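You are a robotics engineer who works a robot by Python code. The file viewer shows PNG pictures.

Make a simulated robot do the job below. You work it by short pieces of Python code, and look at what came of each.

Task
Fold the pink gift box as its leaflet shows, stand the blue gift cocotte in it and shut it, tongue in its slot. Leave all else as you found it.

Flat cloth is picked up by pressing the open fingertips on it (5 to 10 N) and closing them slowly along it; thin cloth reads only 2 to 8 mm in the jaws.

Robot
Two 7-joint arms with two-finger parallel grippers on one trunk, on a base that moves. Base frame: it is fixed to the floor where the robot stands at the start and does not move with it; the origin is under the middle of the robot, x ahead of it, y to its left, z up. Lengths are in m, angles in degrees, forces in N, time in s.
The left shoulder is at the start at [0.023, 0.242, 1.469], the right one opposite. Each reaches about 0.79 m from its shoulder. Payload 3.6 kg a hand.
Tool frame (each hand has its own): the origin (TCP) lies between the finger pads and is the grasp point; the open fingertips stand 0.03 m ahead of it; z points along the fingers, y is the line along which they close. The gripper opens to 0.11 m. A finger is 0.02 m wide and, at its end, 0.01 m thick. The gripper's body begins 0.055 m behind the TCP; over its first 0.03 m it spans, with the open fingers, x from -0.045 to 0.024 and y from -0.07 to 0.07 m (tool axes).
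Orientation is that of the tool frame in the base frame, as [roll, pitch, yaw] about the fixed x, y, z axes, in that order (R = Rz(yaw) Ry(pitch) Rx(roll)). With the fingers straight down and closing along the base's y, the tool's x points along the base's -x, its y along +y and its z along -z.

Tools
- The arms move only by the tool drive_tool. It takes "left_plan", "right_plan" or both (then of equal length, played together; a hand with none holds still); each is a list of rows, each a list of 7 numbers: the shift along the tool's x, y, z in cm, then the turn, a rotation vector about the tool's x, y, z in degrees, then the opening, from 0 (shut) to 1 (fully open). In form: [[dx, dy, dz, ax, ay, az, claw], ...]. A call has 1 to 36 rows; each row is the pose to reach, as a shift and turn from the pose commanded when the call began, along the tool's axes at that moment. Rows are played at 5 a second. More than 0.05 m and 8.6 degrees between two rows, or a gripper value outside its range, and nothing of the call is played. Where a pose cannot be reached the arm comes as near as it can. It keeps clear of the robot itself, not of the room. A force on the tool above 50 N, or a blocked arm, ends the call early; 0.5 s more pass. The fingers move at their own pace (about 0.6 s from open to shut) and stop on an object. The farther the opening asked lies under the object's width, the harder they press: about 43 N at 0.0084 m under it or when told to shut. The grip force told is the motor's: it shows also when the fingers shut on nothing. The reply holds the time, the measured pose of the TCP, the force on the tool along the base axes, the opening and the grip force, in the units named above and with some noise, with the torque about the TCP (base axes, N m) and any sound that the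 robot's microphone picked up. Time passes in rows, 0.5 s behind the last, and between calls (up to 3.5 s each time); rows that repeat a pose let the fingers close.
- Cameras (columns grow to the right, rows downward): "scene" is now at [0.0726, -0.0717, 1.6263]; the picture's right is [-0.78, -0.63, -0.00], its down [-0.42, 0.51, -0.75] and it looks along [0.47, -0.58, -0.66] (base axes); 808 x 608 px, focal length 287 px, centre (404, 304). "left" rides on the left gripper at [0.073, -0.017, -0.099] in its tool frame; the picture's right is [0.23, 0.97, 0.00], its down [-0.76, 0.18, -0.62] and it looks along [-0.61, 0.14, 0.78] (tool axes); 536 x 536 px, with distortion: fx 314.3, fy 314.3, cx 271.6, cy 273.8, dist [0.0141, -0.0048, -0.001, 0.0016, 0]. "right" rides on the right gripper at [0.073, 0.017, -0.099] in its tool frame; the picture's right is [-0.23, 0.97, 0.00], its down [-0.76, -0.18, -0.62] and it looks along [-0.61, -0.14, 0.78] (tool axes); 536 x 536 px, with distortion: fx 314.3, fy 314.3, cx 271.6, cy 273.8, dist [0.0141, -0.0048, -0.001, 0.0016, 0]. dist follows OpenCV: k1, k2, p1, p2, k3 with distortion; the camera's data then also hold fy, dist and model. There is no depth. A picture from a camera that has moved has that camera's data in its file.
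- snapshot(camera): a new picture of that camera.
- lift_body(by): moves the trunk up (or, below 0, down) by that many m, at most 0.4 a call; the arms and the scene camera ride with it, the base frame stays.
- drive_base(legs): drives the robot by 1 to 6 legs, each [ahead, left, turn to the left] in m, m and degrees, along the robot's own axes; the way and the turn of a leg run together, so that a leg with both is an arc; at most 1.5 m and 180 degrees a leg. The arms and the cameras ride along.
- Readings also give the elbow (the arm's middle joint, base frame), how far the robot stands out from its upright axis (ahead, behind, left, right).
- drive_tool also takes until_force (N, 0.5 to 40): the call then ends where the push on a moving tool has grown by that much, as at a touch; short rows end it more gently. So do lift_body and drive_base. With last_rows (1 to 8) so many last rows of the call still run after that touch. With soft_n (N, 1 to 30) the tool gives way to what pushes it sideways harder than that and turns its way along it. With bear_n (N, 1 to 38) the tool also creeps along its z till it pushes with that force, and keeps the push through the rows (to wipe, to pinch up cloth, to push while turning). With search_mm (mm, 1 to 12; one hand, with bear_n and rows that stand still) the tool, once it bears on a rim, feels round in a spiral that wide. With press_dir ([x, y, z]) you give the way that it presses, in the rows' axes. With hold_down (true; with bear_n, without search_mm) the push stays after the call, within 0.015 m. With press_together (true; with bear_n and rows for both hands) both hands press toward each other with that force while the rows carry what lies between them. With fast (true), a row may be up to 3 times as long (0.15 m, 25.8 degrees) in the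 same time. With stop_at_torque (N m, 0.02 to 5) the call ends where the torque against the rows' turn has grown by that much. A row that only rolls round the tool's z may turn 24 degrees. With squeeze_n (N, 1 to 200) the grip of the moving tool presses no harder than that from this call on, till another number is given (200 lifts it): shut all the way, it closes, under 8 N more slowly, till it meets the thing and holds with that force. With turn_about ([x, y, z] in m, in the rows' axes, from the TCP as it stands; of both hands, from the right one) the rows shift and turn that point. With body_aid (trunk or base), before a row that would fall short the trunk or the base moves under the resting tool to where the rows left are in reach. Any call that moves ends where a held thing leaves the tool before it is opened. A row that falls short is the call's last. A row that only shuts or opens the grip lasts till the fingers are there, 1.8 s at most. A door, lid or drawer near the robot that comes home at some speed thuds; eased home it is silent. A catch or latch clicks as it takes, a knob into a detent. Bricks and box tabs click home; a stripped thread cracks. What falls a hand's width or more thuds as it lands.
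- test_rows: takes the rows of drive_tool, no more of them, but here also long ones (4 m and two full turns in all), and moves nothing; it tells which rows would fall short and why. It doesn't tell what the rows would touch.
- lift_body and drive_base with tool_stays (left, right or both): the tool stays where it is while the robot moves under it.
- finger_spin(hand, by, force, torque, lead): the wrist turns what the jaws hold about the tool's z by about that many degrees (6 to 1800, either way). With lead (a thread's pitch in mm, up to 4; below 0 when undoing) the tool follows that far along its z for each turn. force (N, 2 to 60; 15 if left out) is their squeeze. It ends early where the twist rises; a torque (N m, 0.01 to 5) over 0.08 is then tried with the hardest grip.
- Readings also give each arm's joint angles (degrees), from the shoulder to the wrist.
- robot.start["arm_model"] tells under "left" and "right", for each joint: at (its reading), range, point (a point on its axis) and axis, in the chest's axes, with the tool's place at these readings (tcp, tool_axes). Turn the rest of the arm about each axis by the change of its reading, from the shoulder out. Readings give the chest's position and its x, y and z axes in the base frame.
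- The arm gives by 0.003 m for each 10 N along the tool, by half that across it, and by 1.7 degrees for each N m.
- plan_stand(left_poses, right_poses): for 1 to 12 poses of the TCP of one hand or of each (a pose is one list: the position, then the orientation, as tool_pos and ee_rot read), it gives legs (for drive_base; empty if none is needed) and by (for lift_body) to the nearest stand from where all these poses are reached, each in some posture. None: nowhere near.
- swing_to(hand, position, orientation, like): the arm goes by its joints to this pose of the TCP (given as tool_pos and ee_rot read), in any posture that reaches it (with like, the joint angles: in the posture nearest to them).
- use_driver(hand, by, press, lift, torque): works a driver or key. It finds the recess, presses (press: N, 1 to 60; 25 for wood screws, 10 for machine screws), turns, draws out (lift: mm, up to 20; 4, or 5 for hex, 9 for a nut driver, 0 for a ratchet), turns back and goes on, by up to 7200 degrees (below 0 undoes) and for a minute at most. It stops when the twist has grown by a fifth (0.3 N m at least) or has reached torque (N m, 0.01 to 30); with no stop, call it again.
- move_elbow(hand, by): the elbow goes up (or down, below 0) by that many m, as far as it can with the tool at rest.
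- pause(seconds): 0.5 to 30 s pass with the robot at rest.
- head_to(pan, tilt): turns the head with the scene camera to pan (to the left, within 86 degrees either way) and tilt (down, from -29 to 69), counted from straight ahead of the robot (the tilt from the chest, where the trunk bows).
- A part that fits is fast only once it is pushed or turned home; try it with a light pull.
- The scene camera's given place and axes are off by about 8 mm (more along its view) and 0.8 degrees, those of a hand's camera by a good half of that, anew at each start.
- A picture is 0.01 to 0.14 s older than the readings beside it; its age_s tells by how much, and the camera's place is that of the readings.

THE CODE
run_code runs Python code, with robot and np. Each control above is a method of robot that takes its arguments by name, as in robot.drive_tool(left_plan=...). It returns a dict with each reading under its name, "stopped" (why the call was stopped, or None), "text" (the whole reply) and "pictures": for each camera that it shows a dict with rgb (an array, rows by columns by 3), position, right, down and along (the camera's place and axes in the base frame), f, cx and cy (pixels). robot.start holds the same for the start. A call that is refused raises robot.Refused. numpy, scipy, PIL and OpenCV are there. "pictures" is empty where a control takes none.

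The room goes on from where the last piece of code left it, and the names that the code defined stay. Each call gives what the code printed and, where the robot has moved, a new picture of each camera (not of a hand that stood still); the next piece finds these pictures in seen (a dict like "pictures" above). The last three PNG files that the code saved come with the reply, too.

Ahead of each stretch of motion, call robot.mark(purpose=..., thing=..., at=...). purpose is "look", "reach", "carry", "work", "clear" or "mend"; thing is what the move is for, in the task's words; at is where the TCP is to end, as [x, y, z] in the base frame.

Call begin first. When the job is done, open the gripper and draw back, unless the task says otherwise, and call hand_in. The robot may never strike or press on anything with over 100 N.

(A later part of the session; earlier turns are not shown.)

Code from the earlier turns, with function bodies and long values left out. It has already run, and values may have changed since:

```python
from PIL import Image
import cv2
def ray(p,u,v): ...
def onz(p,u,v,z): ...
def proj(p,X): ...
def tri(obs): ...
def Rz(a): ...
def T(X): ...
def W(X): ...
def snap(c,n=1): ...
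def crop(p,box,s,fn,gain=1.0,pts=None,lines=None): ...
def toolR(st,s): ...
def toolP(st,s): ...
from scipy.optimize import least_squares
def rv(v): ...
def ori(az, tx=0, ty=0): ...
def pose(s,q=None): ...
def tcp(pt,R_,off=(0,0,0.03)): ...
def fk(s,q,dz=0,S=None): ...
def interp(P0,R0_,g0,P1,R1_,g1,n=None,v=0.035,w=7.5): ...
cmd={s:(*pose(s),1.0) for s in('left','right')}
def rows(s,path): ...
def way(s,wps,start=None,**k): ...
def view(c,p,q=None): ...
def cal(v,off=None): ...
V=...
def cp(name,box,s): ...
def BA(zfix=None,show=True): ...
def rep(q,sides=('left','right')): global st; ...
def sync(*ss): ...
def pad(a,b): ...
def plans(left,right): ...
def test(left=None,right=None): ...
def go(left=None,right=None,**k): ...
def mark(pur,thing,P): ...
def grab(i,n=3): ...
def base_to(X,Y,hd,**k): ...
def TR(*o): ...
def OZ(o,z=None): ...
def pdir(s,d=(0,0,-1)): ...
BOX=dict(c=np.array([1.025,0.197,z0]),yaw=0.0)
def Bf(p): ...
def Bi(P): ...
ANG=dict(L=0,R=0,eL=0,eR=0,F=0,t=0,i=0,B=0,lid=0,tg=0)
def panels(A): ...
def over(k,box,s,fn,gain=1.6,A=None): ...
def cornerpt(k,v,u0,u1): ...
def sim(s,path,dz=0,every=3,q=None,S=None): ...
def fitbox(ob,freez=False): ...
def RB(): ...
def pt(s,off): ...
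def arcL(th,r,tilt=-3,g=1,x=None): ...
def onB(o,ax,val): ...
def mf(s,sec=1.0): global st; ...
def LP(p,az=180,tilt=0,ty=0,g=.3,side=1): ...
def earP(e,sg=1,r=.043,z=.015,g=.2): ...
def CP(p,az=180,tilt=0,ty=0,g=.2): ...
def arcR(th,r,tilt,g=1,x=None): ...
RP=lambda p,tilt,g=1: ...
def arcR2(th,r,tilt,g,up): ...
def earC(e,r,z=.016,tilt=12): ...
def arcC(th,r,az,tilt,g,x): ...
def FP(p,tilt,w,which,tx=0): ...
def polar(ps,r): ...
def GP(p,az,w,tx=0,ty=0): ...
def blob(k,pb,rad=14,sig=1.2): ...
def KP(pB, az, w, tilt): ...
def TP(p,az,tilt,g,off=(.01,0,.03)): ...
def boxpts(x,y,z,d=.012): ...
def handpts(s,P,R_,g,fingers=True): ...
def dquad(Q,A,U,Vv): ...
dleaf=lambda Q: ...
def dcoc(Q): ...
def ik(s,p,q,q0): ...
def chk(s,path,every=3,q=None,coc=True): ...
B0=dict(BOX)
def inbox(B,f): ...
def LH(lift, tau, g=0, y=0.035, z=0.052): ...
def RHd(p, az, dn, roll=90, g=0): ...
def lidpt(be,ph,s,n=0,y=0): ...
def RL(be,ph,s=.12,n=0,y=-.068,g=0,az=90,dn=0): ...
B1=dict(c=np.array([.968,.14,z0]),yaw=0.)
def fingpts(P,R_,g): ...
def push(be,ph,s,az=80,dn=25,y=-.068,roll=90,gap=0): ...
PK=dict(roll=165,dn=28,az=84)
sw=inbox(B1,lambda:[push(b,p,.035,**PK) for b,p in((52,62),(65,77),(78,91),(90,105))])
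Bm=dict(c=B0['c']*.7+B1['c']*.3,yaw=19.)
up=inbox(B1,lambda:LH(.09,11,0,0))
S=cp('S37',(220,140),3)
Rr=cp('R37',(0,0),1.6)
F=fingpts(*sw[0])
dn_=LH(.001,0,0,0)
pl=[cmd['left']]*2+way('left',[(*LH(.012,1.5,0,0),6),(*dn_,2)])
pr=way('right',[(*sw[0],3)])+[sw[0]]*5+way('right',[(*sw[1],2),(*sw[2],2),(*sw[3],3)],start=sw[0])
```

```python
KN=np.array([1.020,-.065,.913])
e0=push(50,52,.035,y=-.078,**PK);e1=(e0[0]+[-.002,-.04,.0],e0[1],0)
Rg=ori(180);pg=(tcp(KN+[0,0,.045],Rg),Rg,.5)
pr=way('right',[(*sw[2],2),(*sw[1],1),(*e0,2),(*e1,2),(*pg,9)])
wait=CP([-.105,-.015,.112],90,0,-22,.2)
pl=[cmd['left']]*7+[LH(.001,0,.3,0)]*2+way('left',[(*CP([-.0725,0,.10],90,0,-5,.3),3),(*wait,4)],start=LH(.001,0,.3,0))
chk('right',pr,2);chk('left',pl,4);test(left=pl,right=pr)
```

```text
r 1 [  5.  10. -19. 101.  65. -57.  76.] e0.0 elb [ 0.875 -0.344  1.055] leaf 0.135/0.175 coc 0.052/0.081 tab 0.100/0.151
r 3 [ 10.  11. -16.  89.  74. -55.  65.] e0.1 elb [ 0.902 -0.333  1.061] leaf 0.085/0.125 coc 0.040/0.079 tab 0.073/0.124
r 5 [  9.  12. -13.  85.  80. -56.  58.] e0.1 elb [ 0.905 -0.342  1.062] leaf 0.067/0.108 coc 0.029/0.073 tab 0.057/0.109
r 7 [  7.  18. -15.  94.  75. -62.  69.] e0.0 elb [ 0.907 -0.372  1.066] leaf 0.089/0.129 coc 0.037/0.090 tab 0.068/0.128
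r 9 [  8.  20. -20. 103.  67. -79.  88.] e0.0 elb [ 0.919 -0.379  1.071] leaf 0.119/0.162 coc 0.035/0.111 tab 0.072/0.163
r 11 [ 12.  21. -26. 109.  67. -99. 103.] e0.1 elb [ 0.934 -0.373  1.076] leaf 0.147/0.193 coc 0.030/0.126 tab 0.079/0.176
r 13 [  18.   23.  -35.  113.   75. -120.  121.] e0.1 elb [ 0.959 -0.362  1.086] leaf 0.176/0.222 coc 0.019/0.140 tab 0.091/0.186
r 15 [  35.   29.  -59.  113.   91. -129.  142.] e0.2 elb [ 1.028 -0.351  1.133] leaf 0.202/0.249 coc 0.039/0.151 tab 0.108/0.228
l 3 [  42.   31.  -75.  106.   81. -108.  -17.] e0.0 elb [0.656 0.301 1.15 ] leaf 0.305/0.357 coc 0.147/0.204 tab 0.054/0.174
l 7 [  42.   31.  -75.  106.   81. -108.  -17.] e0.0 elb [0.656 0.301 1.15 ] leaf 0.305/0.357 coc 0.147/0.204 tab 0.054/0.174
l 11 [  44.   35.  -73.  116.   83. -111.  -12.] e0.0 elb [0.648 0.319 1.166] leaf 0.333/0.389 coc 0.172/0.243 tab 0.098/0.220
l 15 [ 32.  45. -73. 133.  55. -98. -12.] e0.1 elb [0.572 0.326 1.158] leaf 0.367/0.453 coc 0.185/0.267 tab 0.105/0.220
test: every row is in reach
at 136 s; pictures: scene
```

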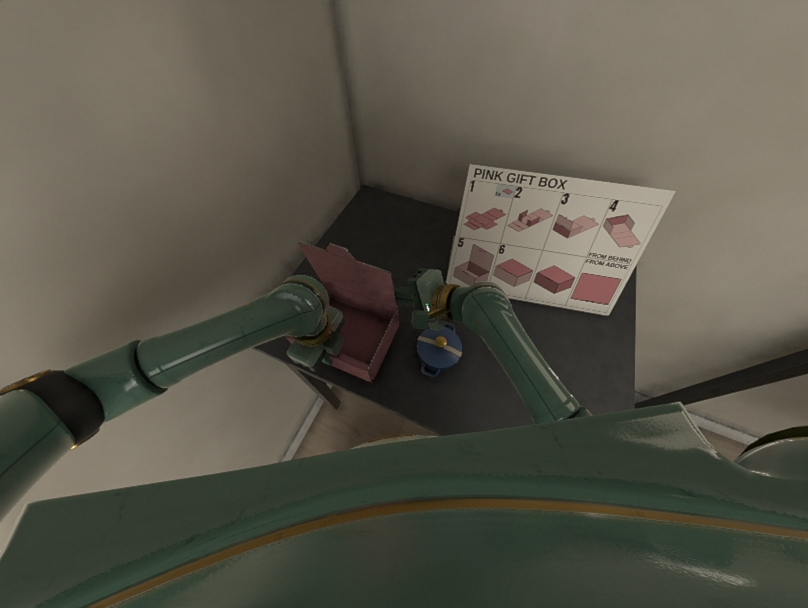

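```python
for a0,a1 in((235,145),(180,270)):
    print(a0,a1)
    Rg=ori(a0);pg=(tcp(KN+[0,0,.05],Rg),Rg,.5)
    pr=way('right',[(*sw[2],2),(*sw[1],1),(*e0,2),(*e1,2),pg]);q=chk('right',pr,6)
    gr=(tcp(KN+[0,0,-.011],Rg),Rg,0);q=chk('right',[gr],1,q)
    Rp=ori(a1);plc=(tcp(Bf([.005,0,.055]),Rp),Rp,0);ab=(plc[0]+[0,0,.1],Rp,0)
    q=chk('right',way('right',[(gr[0]+[0,0,.1],Rg,0),ab,plc],start=gr),4,q,False)
    tg=RL(40,45,.09,-.02,g=.55,az=70) if a1<200 else RHd(lidpt(40,45,.09,-.02,-.068),70,0,225,.55)
    q=chk('right',way('right',[(plc[0]+[0,0,.06],Rp,.5),tg],start=plc),5,q,False)
```

```text
235 145
r 5 [  9.  12. -13.  85.  80. -56.  58.] e0.1 elb [ 0.905 -0.342  1.062] leaf 0.067/0.108 coc 0.029/0.073 tab 0.057/0.109
r 11 [ 14.  25. -25. 100.  79. -83.  68.] e0.0 elb [ 0.951 -0.386  1.086] leaf 0.111/0.154 coc 0.032/0.123 tab 0.076/0.170
r 17 [  28.   29.  -47.  111.   86. -119.   82.] e0.1 elb [ 1.007 -0.366  1.117] leaf 0.171/0.224 coc 0.032/0.148 tab 0.100/0.217
r 19 [  36.   30.  -60.  114.   92. -130.   88.] e0.1 elb [ 1.032 -0.351  1.137] leaf 0.188/0.252 coc 0.043/0.156 tab 0.113/0.233
r 0 [  31.   28.  -60.  106.   78. -117.   76.] e0.0 elb [ 1.01  -0.354  1.118] leaf 0.165/0.221 coc -0.010/0.095 tab 0.052/0.172
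r 3 [  49.   30.  -68.  116.  101. -128.  104.] e0.1 elb [ 1.069 -0.329  1.177] leaf 0.217/0.272  tab 0.152/0.272
r 7 [  54.   18.  -72.  104.  101. -127.  135.] e0.1 elb [ 1.062 -0.259  1.18 ] leaf 0.238/0.273  tab 0.154/0.274
r 11 [  55.    5.  -71.   89.   98. -128.  163.] e0.1 elb [ 1.036 -0.193  1.182] leaf 0.271/0.285  tab 0.155/0.275
r 15 [  39.  -15.  -47.   72.   69. -136.  169.] e0.1 elb [ 0.93  -0.141  1.136] leaf 0.282/0.321  tab 0.122/0.236
r 17 [  38.  -13.  -53.   62.   60. -115.  157.] e0.1 elb [ 0.931 -0.146  1.132] leaf 0.257/0.294  tab 0.056/0.176
r 4 [  34.   -5.  -41.   81.   71. -119.  168.] e0.0 elb [ 0.949 -0.191  1.112] leaf 0.219/0.257  tab 0.111/0.212
r 9 [ 22.   1. -23.  88.  73. -96. 161.] e0.0 elb [ 0.925 -0.254  1.077] leaf 0.147/0.174  tab 0.110/0.177
r 14 [ 11.  -4.  -2.  87.  80. -78. 150.] e0.1 elb [ 0.869 -0.264  1.059] leaf 0.103/0.133  tab 0.098/0.141
r 19 [  8. -15.  16.  80.  93. -65. 140.] e0.1 elb [ 0.827 -0.232  1.063] leaf 0.072/0.114  tab 0.063/0.092
r 20 [  8. -17.  19.  79.  96. -63. 139.] e0.1 elb [ 0.822 -0.223  1.066] leaf 0.067/0.112  tab 0.060/0.084
180 270
r 5 [  9.  12. -13.  85.  80. -56.  58.] e0.1 elb [ 0.905 -0.342  1.062] leaf 0.067/0.108 coc 0.029/0.073 tab 0.057/0.109
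r 11 [  12.   22.  -26.  110.   68. -100.  104.] e0.1 elb [ 0.935 -0.373  1.076] leaf 0.149/0.195 coc 0.032/0.129 tab 0.082/0.176
r 15 [  37.   30.  -60.  114.   92. -129.  143.] e0.2 elb [ 1.035 -0.351  1.139] leaf 0.204/0.252 coc 0.043/0.156 tab 0.113/0.233
r 0 [  31.   28.  -61.  106.   78. -117.  131.] e0.0 elb [ 1.012 -0.354  1.119] leaf 0.179/0.221 coc -0.010/0.095 tab 0.052/0.172
r 3 [  49.   30.  -67.  116.  102. -129.  144.] e0.1 elb [ 1.067 -0.329  1.175] leaf 0.229/0.272  tab 0.152/0.272
r 7 [  50.   17.  -67.  104.  101. -133.  116.] e0.0 elb [ 1.051 -0.259  1.166] leaf 0.228/0.276  tab 0.154/0.266
r 11 [  51.    3.  -65.   89.   96. -135.   84.] e0.1 elb [ 1.02  -0.192  1.164] leaf 0.267/0.290  tab 0.155/0.264
r 15 [  51.   -6.  -67.   72.   85. -122.   49.] e0.1 elb [ 0.99  -0.148  1.17 ] leaf 0.278/0.302  tab 0.122/0.242
r 17 [  49.   -8.  -72.   62.   75. -106.   38.] e0.2 elb [ 0.977 -0.148  1.16 ] leaf 0.253/0.290  tab 0.056/0.176
r 4 [ 45.   8. -63.  88.  73. -98.  44.] e0.0 elb [ 1.016 -0.228  1.141] leaf 0.223/0.259  tab 0.108/0.226
r 9 [ 24.  20. -44.  97.  58. -59.  26.] e0.1 elb [ 0.976 -0.331  1.092] leaf 0.151/0.182  tab 0.100/0.180
r 14 [  5.   1.  -8.  87.  86. -45. -26.] e0.2 elb [ 0.857 -0.304  1.052] leaf 0.083/0.131  tab 0.069/0.112
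r 16 [  6. -12.  11.  79. 101. -56. -42.] e0.2 elb [ 0.83  -0.249  1.058] leaf 0.063/0.112  tab 0.057/0.084
at 136 s; pictures: none, as the robot has not moved
```

```python
Rg=ori(255);pg=(tcp(KN+[0,0,.05],Rg),Rg,.5)
pr=way('right',[(*sw[2],2),(*sw[1],1),(*e0,2),(*e1,2),(*pg,14)])
pl=[cmd['left']]*7+[LH(.001,0,.3,0)]*2+way('left',[(*CP([-.0725,0,.10],90,0,-5,.3),3),(*wait,4)],start=LH(.001,0,.3,0))
chk('right',pr,2)
mark('reach','blue gift cocotte',pg[0])
r=go(left=pl,right=pr)
grab(39)
ANG.update(B=41,lid=-1)
over('S39',(220,140,560,420),3,'s.png',1.6)
crop(V['R39'],(0,0,536,536),2,'r.png',1.4,pts=proj(V['R39'],np.array([KN])))
over('L39',(0,0,536,536),1.6,'l.png',1.6)
```

```text
r 1 [  5.  10. -19. 101.  65. -57.  76.] e0.0 elb [ 0.875 -0.344  1.055] leaf 0.135/0.175 coc 0.052/0.081 tab 0.100/0.151
r 3 [ 10.  11. -16.  89.  74. -55.  65.] e0.1 elb [ 0.902 -0.333  1.061] leaf 0.085/0.125 coc 0.040/0.079 tab 0.073/0.124
r 5 [  9.  12. -13.  85.  80. -56.  58.] e0.1 elb [ 0.905 -0.342  1.062] leaf 0.067/0.108 coc 0.029/0.073 tab 0.057/0.109
r 7 [  8.  17. -14.  89.  82. -62.  58.] e0.1 elb [ 0.91  -0.365  1.066] leaf 0.076/0.117 coc 0.034/0.087 tab 0.068/0.120
r 9 [ 11.  21. -19.  93.  83. -72.  58.] e0.1 elb [ 0.932 -0.378  1.076] leaf 0.087/0.129 coc 0.042/0.106 tab 0.072/0.142
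r 11 [ 14.  25. -24.  97.  83. -82.  59.] e0.1 elb [ 0.953 -0.384  1.086] leaf 0.102/0.144 coc 0.034/0.123 tab 0.075/0.164
r 13 [ 18.  28. -30. 101.  84. -92.  60.] e0.1 elb [ 0.972 -0.384  1.097] leaf 0.116/0.163 coc 0.030/0.132 tab 0.079/0.184
r 15 [  23.   29.  -37.  105.   85. -103.   61.] e0.1 elb [ 0.99  -0.379  1.107] leaf 0.135/0.184 coc 0.036/0.140 tab 0.086/0.203
r 17 [  27.   30.  -44.  109.   87. -114.   63.] e0.1 elb [ 1.005 -0.37   1.117] leaf 0.156/0.209 coc 0.034/0.146 tab 0.095/0.217
r 19 [  33.   30.  -54.  112.   90. -125.   66.] e0.1 elb [ 1.022 -0.358  1.128] leaf 0.177/0.237 coc 0.039/0.153 tab 0.106/0.228
r 20 [  36.   30.  -59.  114.   92. -130.   68.] e0.1 elb [ 1.031 -0.35   1.136] leaf 0.184/0.252 coc 0.043/0.156 tab 0.113/0.233
t 140.5 stopped: None
left tip [0.8641 0.1275 0.9605] dcmd [ 1.   2.7 -2.2] F [ 1.5  0.2 -1.5] M [0.01 0.   0.  ] open 0.0221 0.1 elb [0.567 0.328 1.158] q [31.5, 45.0, -71.6, 132.9, 55.0, -96.5, -13.3]
right tip [ 1.0208 -0.0643  0.9642] dcmd [0.7 0.6 1.2] F [1.1 0.9 0.1] M [-0.01 -0.    0.01] open 0.0545 0.1 elb [ 1.035 -0.353  1.142] q [37.2, 30.5, -60.7, 114.3, 91.8, -128.0, 68.1]
  > left joints allow a turn about the tool's z of: [200.0, -230.0]
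  > right joints allow a turn about the tool's z of: [100.0, -240.0]
  > stops so far: 1
at 141 s; pictures: scene, right, left, s.png, r.png, l.png
```

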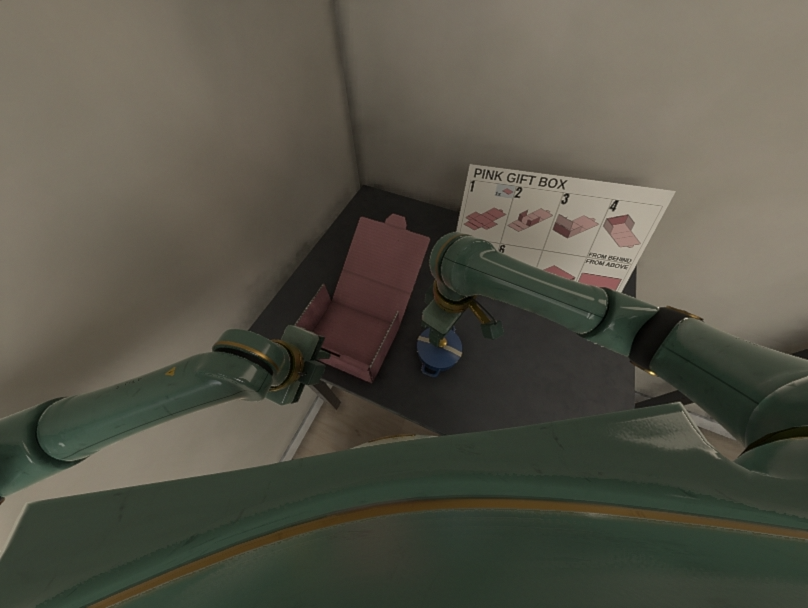

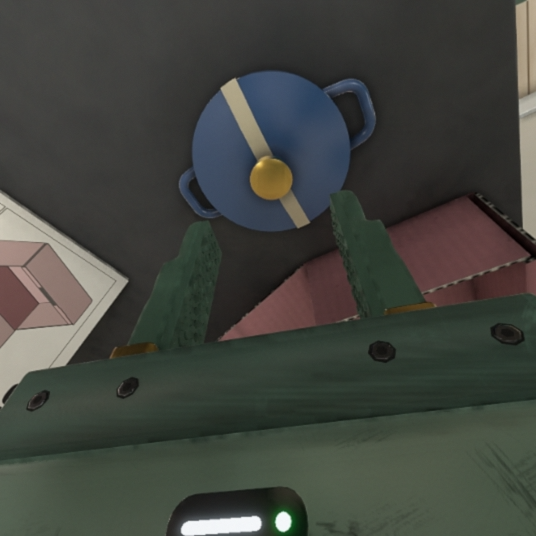

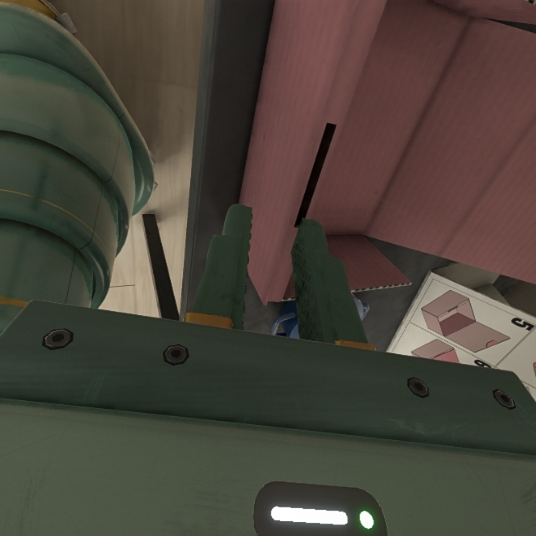

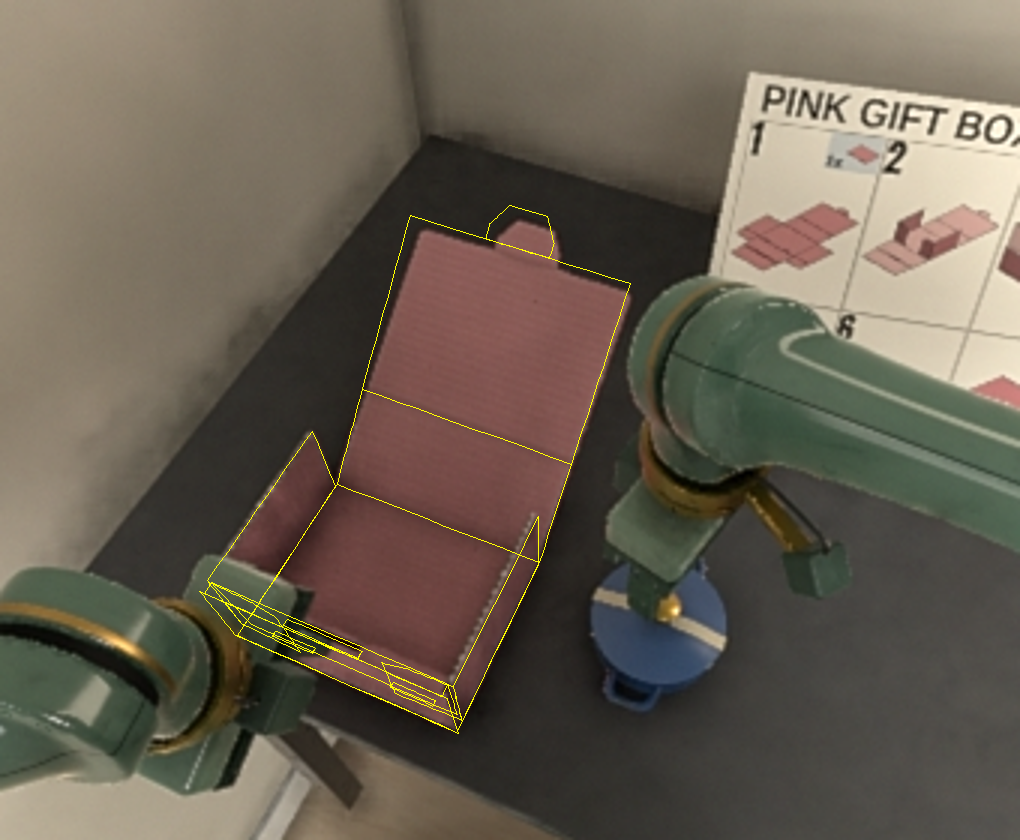

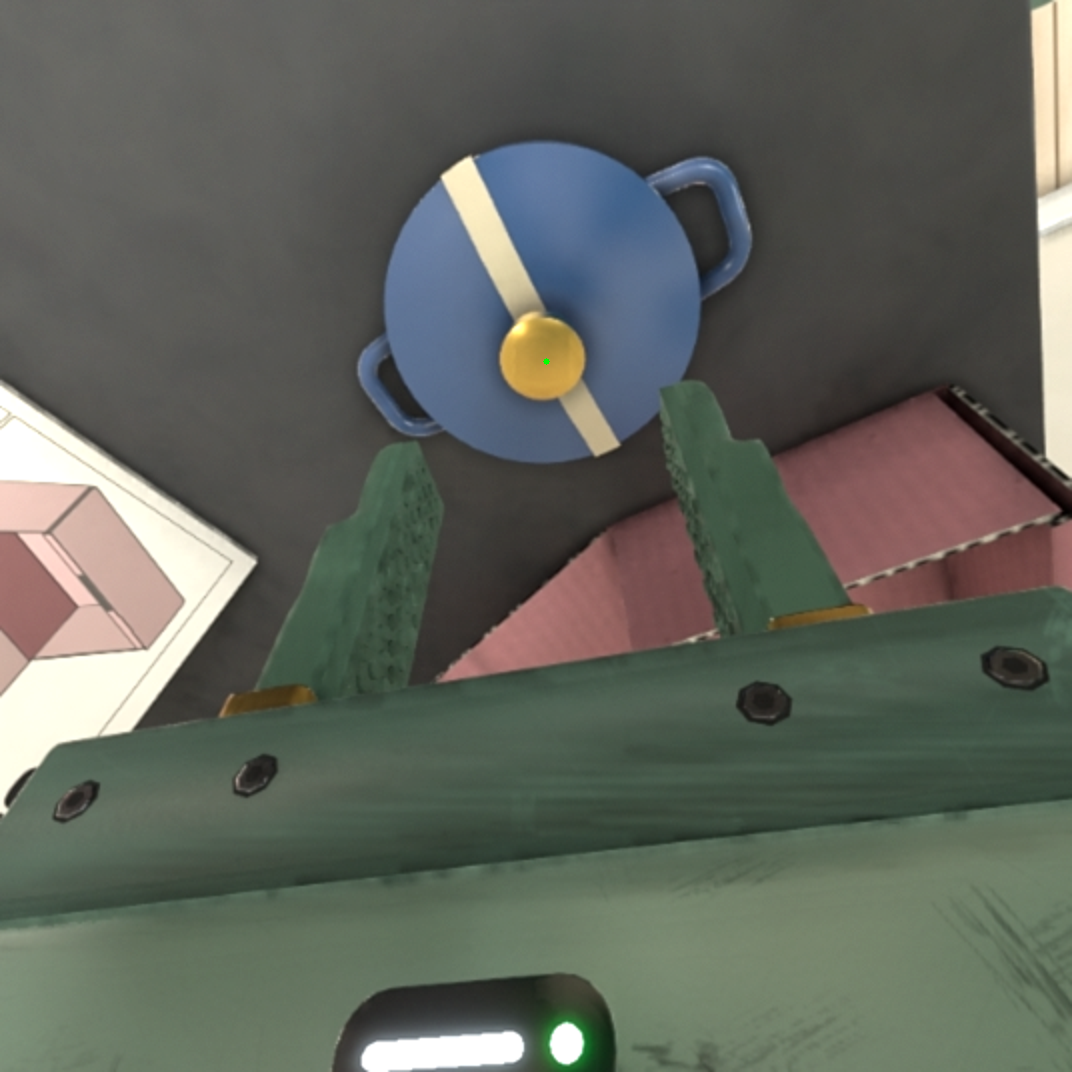

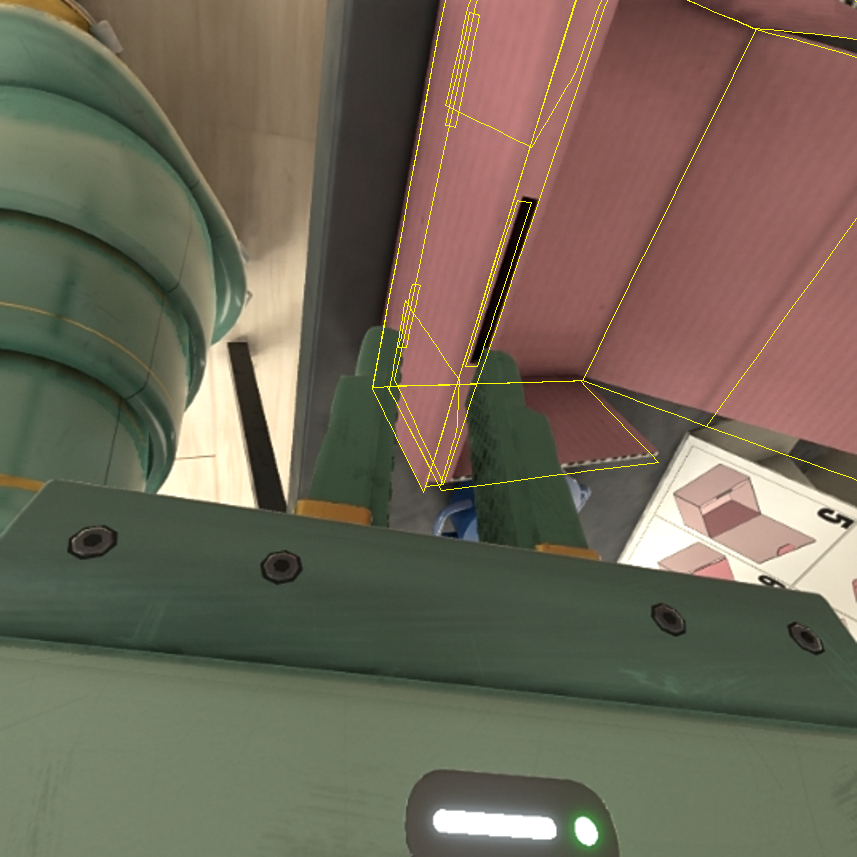

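```python
S=cp('S38',(220,140),3);Rr=cp('R39',(0,0),2)
K=TR(S(663,605),Rr(542.5,357))
print('knob dia',85/2/314.3*((K-V['R39']['position'])@V['R39']['along']))
for z in(.884,.888,.892):
    a,b,c,d=[OZ(Rr(*p),z) for p in((385,300),(701,300),(543,141),(543,463))];print(z,(a+b)/2,(c+d)/2,np.linalg.norm(a-b),np.linalg.norm(c-d))
r1,r2=OZ(Rr(457,170),.888),OZ(Rr(608,452),.888);print(r1,r2,(r1+r2)/2,np.degrees(np.arctan2(*(r2-r1)[[1,0]])))
h1,h2=OZ(Rr(745,205),.88),OZ(Rr(375,405),.88);print(h1,h2,np.linalg.norm(h1-h2))
crop(V['R39'],(230,130,320,220),9,'r.png',1.2)
crop(V['R36'],(0,60,140,290),4,'l.png',1.2)
```

```text
[ 1.0204 -0.0663  0.9119] [[0.0, -0.0], [0.0, -0.0]]
knob dia 0.025179044101952833
0.884 [ 1.0168 -0.0729  0.884 ] [ 1.0209 -0.0651  0.884 ] 0.10179414404755874 0.10356381341107951
0.888 [ 1.0162 -0.074   0.888 ] [ 1.0202 -0.0664  0.888 ] 0.09984142929551829 0.10157715113185352
0.892 [ 1.0156 -0.0751  0.892 ] [ 1.0196 -0.0676  0.892 ] 0.09788871454347767 0.09959048885262754
[ 1.0206 -0.1165  0.888 ] [ 1.0208 -0.0144  0.888 ] [ 1.0207 -0.0654  0.888 ] 89.89135830719906
[ 0.951  -0.0673  0.88  ] [ 1.0892 -0.0681  0.88  ] 0.13823264344813097
at 141 s; pictures: r.png, l.png
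```

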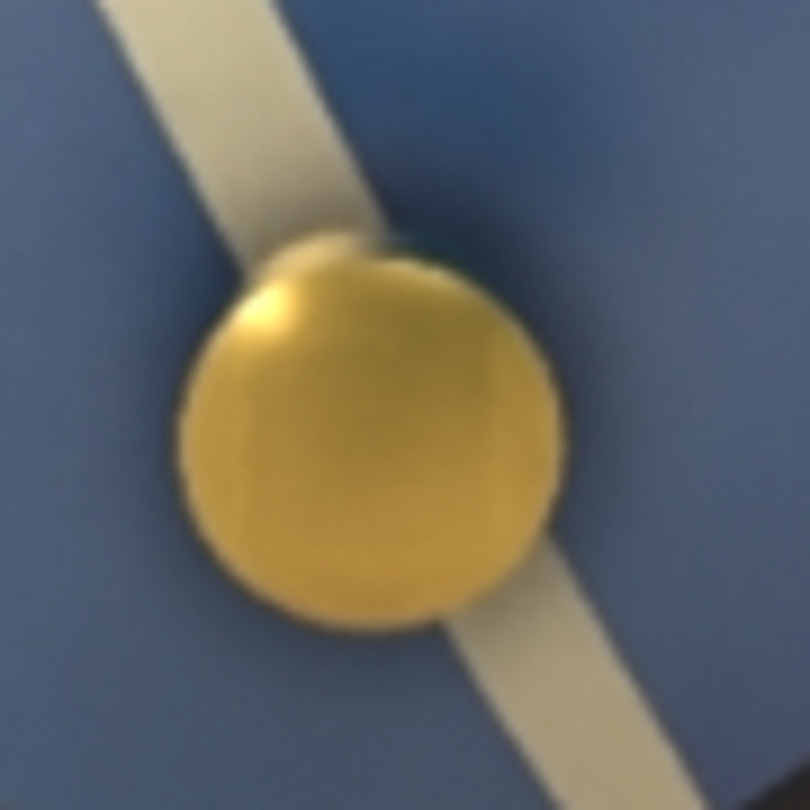

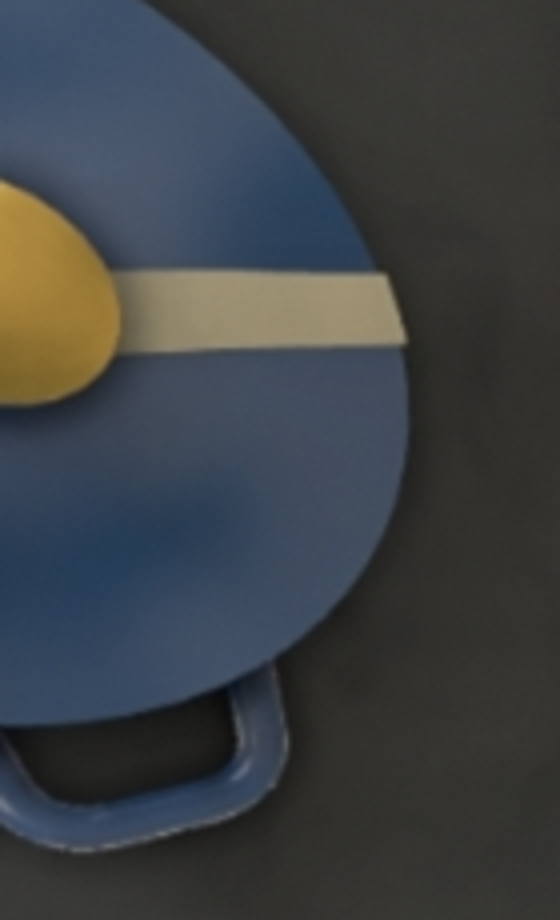

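```python
sync()
KN=np.array([1.0204,-.0660,.912])
gP=tcp([KN[0],KN[1],.9015],Rg)
mark('reach','blue gift cocotte',gP)
r=go(right=way('right',[(gP+[0,0,.012],Rg,.42,3),(gP,Rg,.38,2),(gP,Rg,0,1)])+[(gP,Rg,0)]*2,squeeze_n=200)
if not r['stopped'] and .019<r['right_opening']<.028:
    mark('carry','blue gift cocotte',gP+[0,0,.11])
    r=go(right=way('right',[(gP+[0,0,.01],Rg,0,1),(gP+[-.005,.015,.11],ori(245),0,5)]))
```

```text
t 142.8 stopped: None
left tip [0.8642 0.1275 0.9605] dcmd [ 0.1 -0.1  0. ] F [-0.3 -0.3 -0.4] M [ 0.02 -0.01 -0.02] open 0.0221 0.0 elb [0.567 0.328 1.158] q [31.4, 45.0, -71.6, 132.9, 54.9, -96.4, -13.4]
right tip [ 1.019  -0.0648  0.9005] dcmd [-1.3  1.2 -1. ] F [-1.1  0.1  1. ] M [ 0.01 -0.02 -0.03] open 0.0002 33.2 elb [ 1.007 -0.356  1.116] q [29.7, 27.8, -59.1, 105.7, 77.7, -117.8, 55.3]
  > left_mean force: [-0.42, -0.11, 0.07]
  > right_mean force: [-0.12, -0.09, 0.29]
  > right joints allow a turn about the tool's z of: [140.0, -230.0]
  > stops so far: 1
at 143 s; pictures: scene, right
```

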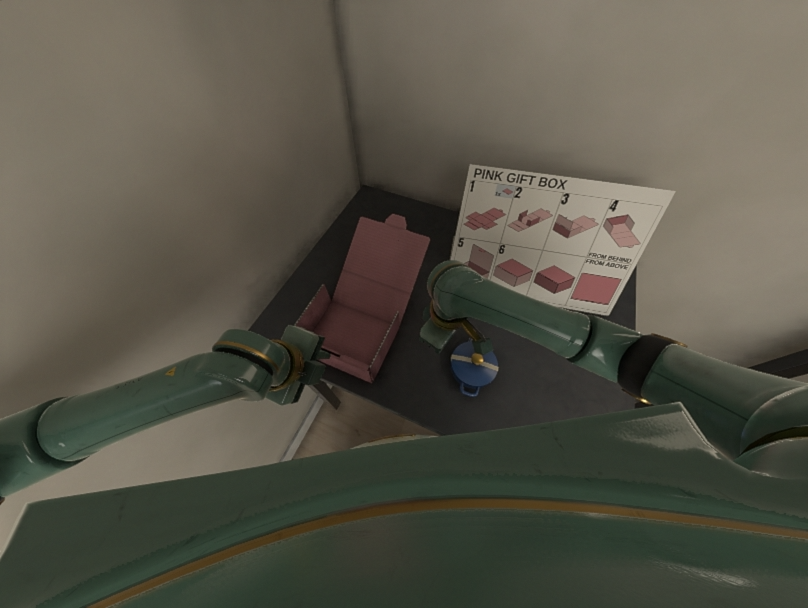

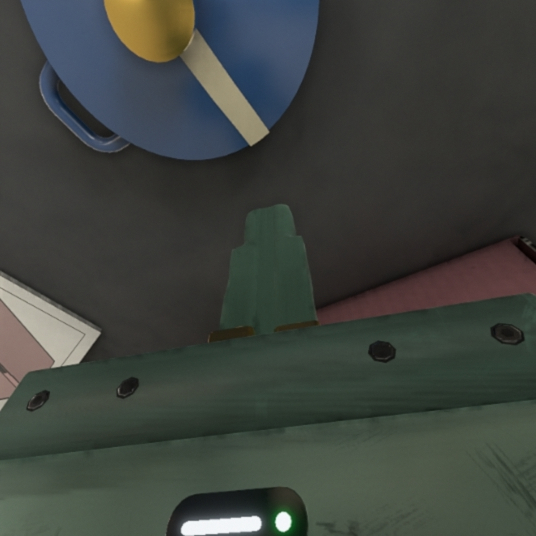

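```python
print(r['text'])
grab(40)
P,R_=pose('right')
tp=np.array([P+R_@[x,y,z] for x in(-.01,0,.01) for y in(-.01,0,.01) for z in(.03,)])
crop(V['R40'],(0,0,400,400),2.5,'r.png',1.4,pts=proj(V['R40'],tp))
crop(V['S40'],(400,300,540,420),7,'s.png',1.6)
P=np.array([1.0208,-.0643,.9642]);tp=np.array([P+Rg@[x,y,z] for x in(-.01,0,.01) for y in(-.0272,.0272) for z in(0,-.03)])
crop(V['R39'],(130,130,430,360),3.4,'l.png',1.6,pts=proj(V['R39'],tp))
```

```text
time: 142.8
left_tool_pos: [0.6308, -0.588, 0.9883]
left_ee_rot: [157.8, 0.3, 38.5]
left_ft_force: [-0.4, 0.1, -0.4]
left_mean force: [-0.42, -0.11, 0.07]
left_moment: [0.0, -0.02, -0.02]
left_opening: 0.0221
left_finger_force: 0.0
left_joint angles: [31.4, 45.0, -71.6, 132.9, 54.9, -96.4, -13.4]
left_elbow: [0.6091, -0.2396, 1.1581]
right_tool_pos: [0.5837, -0.8379, 0.9305]
right_ee_rot: [179.8, 0.0, -156.5]
right_ft_force: [-0.6, 0.9, 1.0]
right_mean force: [-0.12, -0.09, 0.29]
right_moment: [-0.01, -0.02, -0.03]
right_opening: 0.0002
right_finger_force: 33.2
right_joint angles: [29.7, 27.8, -59.1, 105.7, 77.7, -117.8, 55.3]
right_elbow: [0.3488, -1.0097, 1.1165]
right joints allow a turn about the tool's z of: [140.0, -230.0]
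trunk travel left (down, up): [-0.476, 0.287]
robot x, y, heading: [0.3046, -0.6049, -20.6]
stands out: [0.398, 0.289, 0.513, 0.436]
chest position: [0.3186, -0.6081, 1.3625]
chest axes: [[0.9371, -0.3472, -0.0362], [0.3475, 0.9377, 0.0], [0.0339, -0.0125, 0.9993]]
head pan, tilt: [-8.1, 58.1]
stops so far: 1
at 143 s; pictures: r.png, s.png, l.png
```

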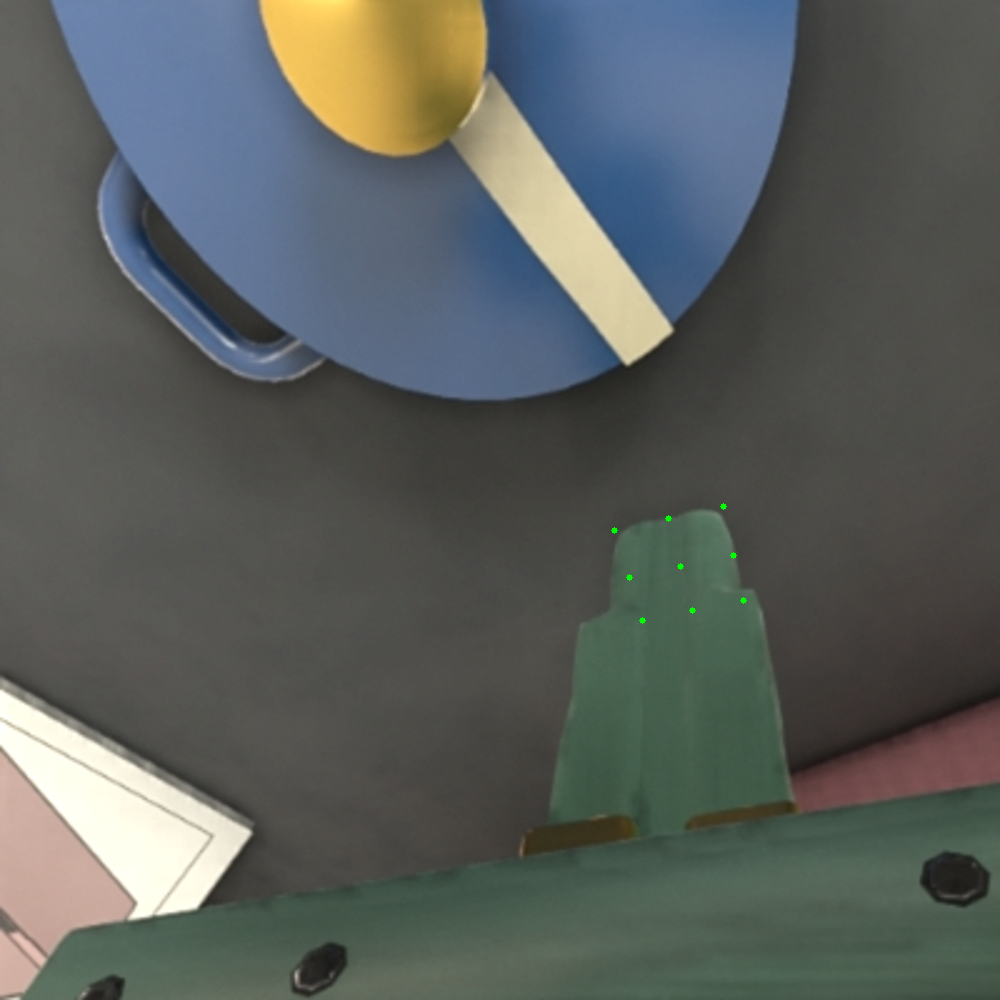

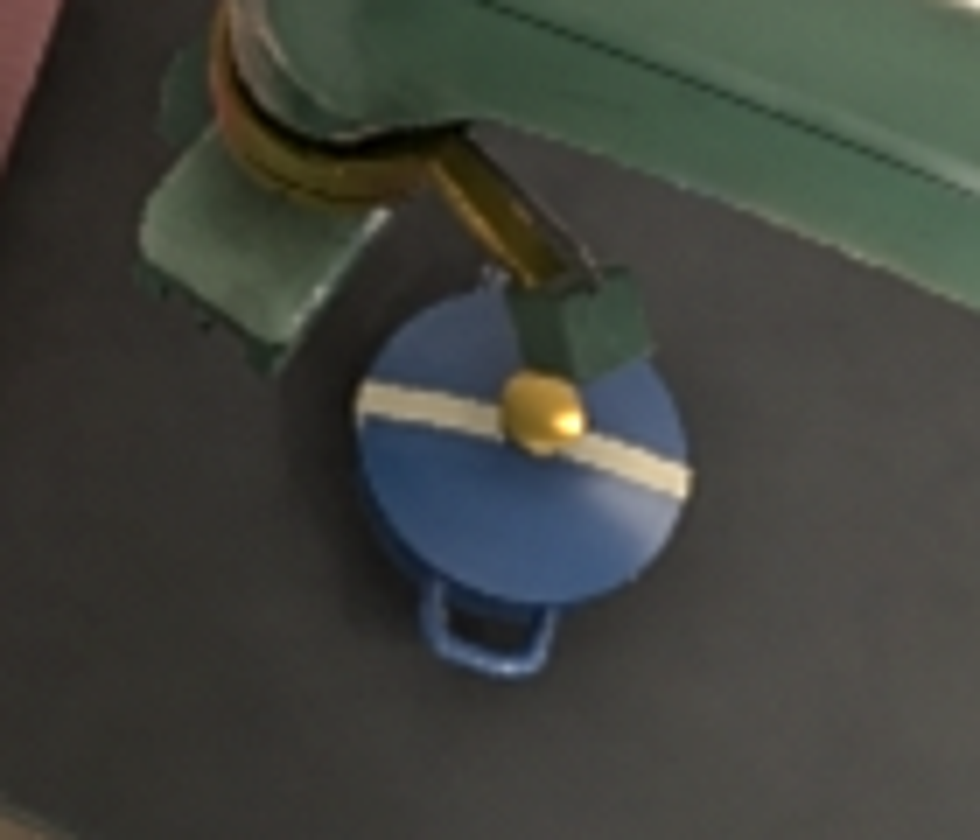

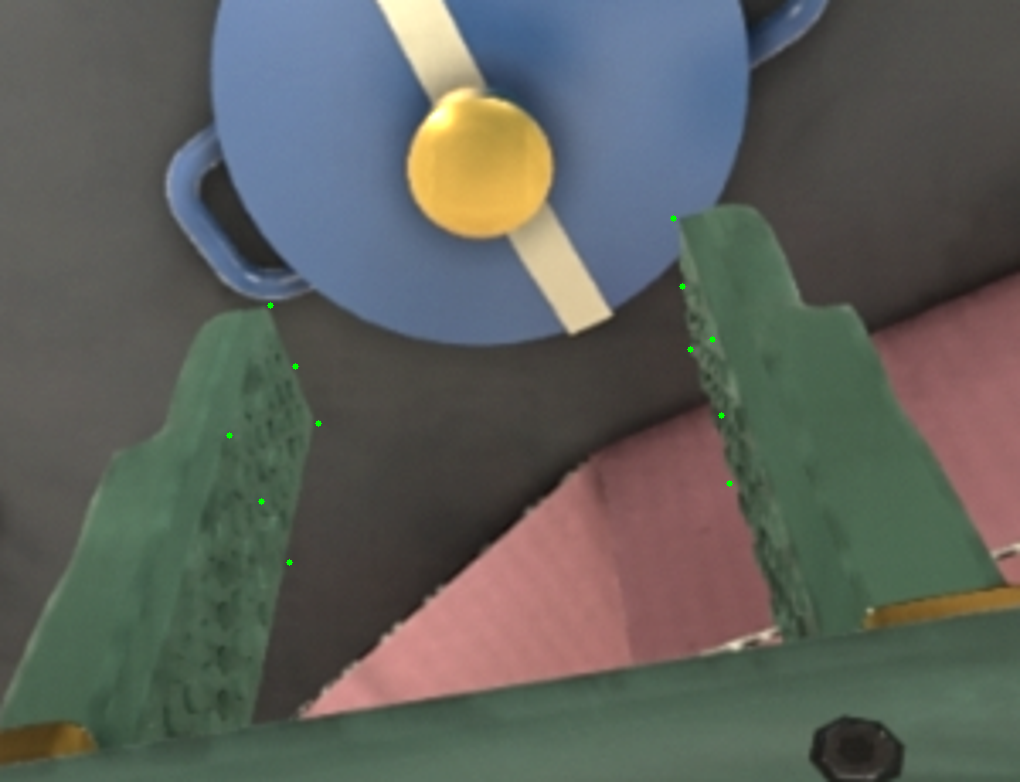

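```python
K0=np.array([1.0204,-.0663,.905]);L=[]
for k,v in V.items():
    if k.endswith('40'): continue
    d=K0-v['position'];D=np.linalg.norm(d)
    if d@v['along']/D<.6: continue
    uv=proj(v,K0[None])[0]
    if k[0]!='S' and 10<uv[0]<526 and 10<uv[1]<330: L.append((round(np.degrees(np.arccos(-d[2]/D))),k,round(D,2),uv.round(0)))
L.sort(key=lambda a:-a[0]);print(L)
tiles=[]
for a,k,D,uv in L[:12]:
    h=int(.075/D*314)+1;im=Image.fromarray(np.clip(V[k]['rgb']*1.5,0,255).astype(np.uint8)).crop((int(uv[0])-h,int(uv[1])-h,int(uv[0])+h,int(uv[1])+h)).resize((330,330),Image.BICUBIC)
    im=np.array(im);cv2.putText(im,k+' '+str(a),(5,20),0,.6,(0,255,0),1);tiles.append(im)
while len(tiles)<12: tiles.append(np.zeros((330,330,3),np.uint8))
Image.fromarray(np.vstack([np.hstack(tiles[i:i+4]) for i in(0,4,8)])).save('s.png')
```

```text
[(21, 'R39', np.float64(0.2), array([271., 173.]))]
at 143 s; pictures: s.png
```

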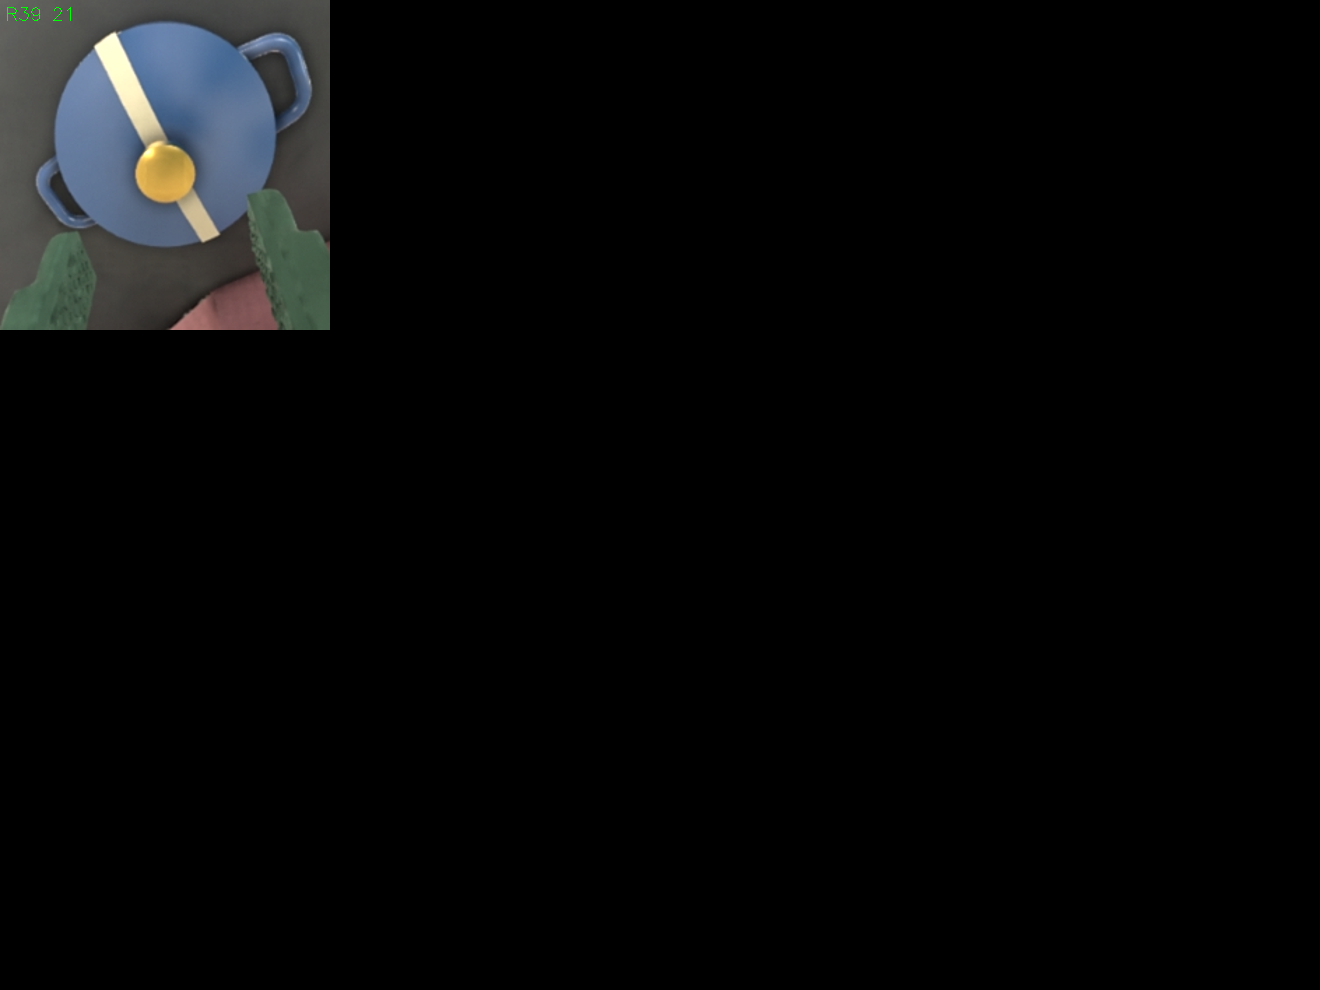

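```python
tiles=[]
for k in('S0','S1','S38'):
    uv=proj(V[k],K0[None])[0];d=K0-V[k]['position'];D=np.linalg.norm(d);h=int(.09/D*287)+1;print(k,np.degrees(np.arccos(-d[2]/D)))
    tiles.append(np.array(Image.fromarray(np.clip(V[k]['rgb']*1.7,0,255).astype(np.uint8)).crop((int(uv[0])-h,int(uv[1])-h,int(uv[0])+h,int(uv[1])+h)).resize((440,440),Image.BICUBIC)))
Image.fromarray(np.hstack(tiles)).save('s.png')
def knobmask(k):
    a=V[k]['rgb'].astype(float);m=((a[...,0]>1.7*a[...,2])&(a[...,1]>1.4*a[...,2])&(a[...,0]>60)).astype(np.uint8);m[290:]=0
    m=cv2.morphologyEx(m,cv2.MORPH_OPEN,np.ones((3,3)));c=max(cv2.findContours(m,0,1)[0],key=len)[:,0].astype(float);return c[(c>1.5).all(1)]
KC={k:knobmask(k) for k in('R36','R39','R40')}
def rays(k,c): return np.array([ray(V[k],*p)[1] for p in c])
KR={k:rays(k,c) for k,c in KC.items()}
def f(x):
    out=[]
    for k in KC:
        c=np.r_[x[:2] if k!='R40' else x[2:4],x[4]];sc=np.array([1,1,x[5]/x[6]]);d=KR[k]*sc;d/=np.linalg.norm(d,axis=1)[:,None]
        out.append(np.linalg.norm(np.cross((c-V[k]['position'])*sc,d),axis=1)-x[5])
    return np.concatenate(out)*1000
o=least_squares(f,[1.02,-.066,1.0,-.15,.912,.0125,.007],loss='soft_l1',f_scale=.3,x_scale=.01);print(o.x,o.fun.std())
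S=cp('S40',(400,300),7);print(OZ(S(544,411),o.x[4]))
Rr=cp('R40',(0,0),2.5);TR(S(358,398),Rr(650,348));print(OZ(S(690,485),.888))
```

```text
S0 52.10405478713946
S1 26.432397762258937
S38 24.533535124975156
[ 1.0207 -0.0648  1.0136 -0.1489  0.9116  0.0123 -0.    ] 0.40990446574360595
[ 1.0144 -0.1508  0.9116]
[ 1.0072 -0.0978  0.8854] [[-0.1, -0.1], [0.1, -0.7]]
[ 1.0196 -0.2012  0.888 ]
at 143 s; pictures: s.png
```

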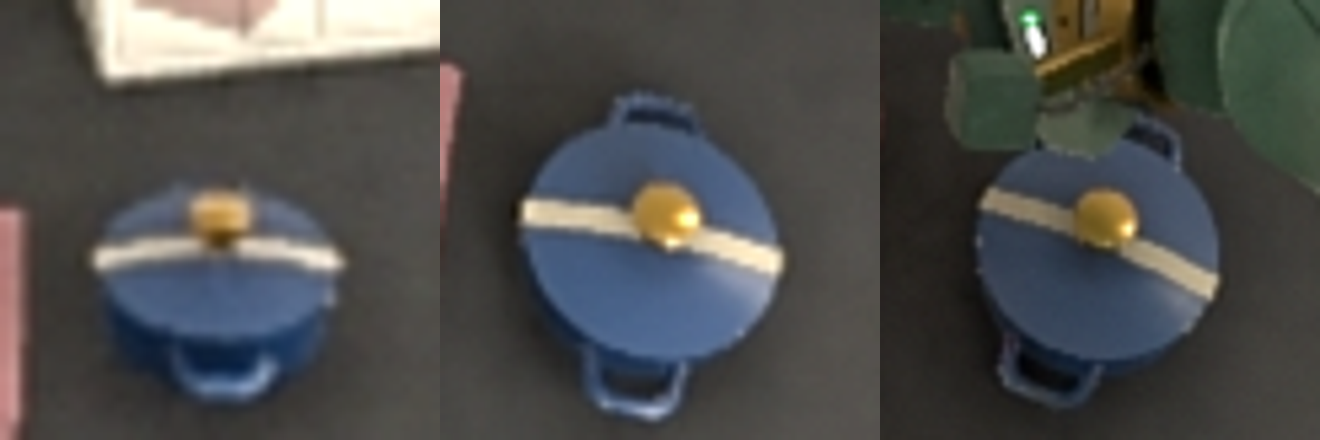

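```python
sync()
CC=np.array([1.0137,-.1495,0]);Rg=ori(187)
pg=(tcp(CC+[0,0,.925],Rg),Rg,1.)
Rm=ori(232)
pr=way('right',[(tcp([1.018,-.082,.926],Rm),Rm,.4,3),(*pg,6)])
chk('right',pr,3,coc=False)
mark('mend','blue gift cocotte',pg[0])
r=go(right=pr)
grab(41)
th=np.radians(np.arange(0,360,15));rim=lambda c,r_,z:np.c_[c[0]+r_*np.cos(th),c[1]+r_*np.sin(th),z+0*th]
crop(V['R41'],(0,0,536,400),2.2,'r.png',1.4,pts=proj(V['R41'],np.vstack([rim(CC,.051,.887),rim(CC,.0124,.9116)])))
```

```text
r 2 [  30.   31.  -58.  112.   83. -123.   83.] e0.0 elb [ 1.012 -0.37   1.122] leaf 0.179/0.238  tab 0.076/0.196
r 5 [  25.   36.  -55.  117.   82. -122.  104.] e0.1 elb [ 1.004 -0.404  1.124] leaf 0.191/0.245  tab 0.076/0.195
r 8 [  20.   41.  -51.  122.   81. -121.  124.] e0.1 elb [ 0.993 -0.438  1.129] leaf 0.208/0.253  tab 0.075/0.195
t 145.1 stopped: None
left tip [0.8641 0.1275 0.9605] dcmd [-0.1 -0.   0. ] F [ 0.1  0.7 -0.4] M [-0.01 -0.01  0.  ] open 0.0221 0.1 elb [0.569 0.326 1.157] q [31.5, 45.0, -71.5, 133.0, 55.1, -96.6, -13.3]
right tip [ 1.0155 -0.1513  0.9246] dcmd [ 1.7 -1.8 -0.4] F [ 0.3  0.8 -1.1] M [0.02 0.04 0.02] open 0.1099 0.2 elb [ 0.994 -0.439  1.131] q [19.8, 41.7, -51.1, 122.3, 80.6, -119.9, 123.6]
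  > right joints allow a turn about the tool's z of: [50.0, -300.0]
  > stops so far: 1
at 145 s; pictures: scene, right, r.png
```

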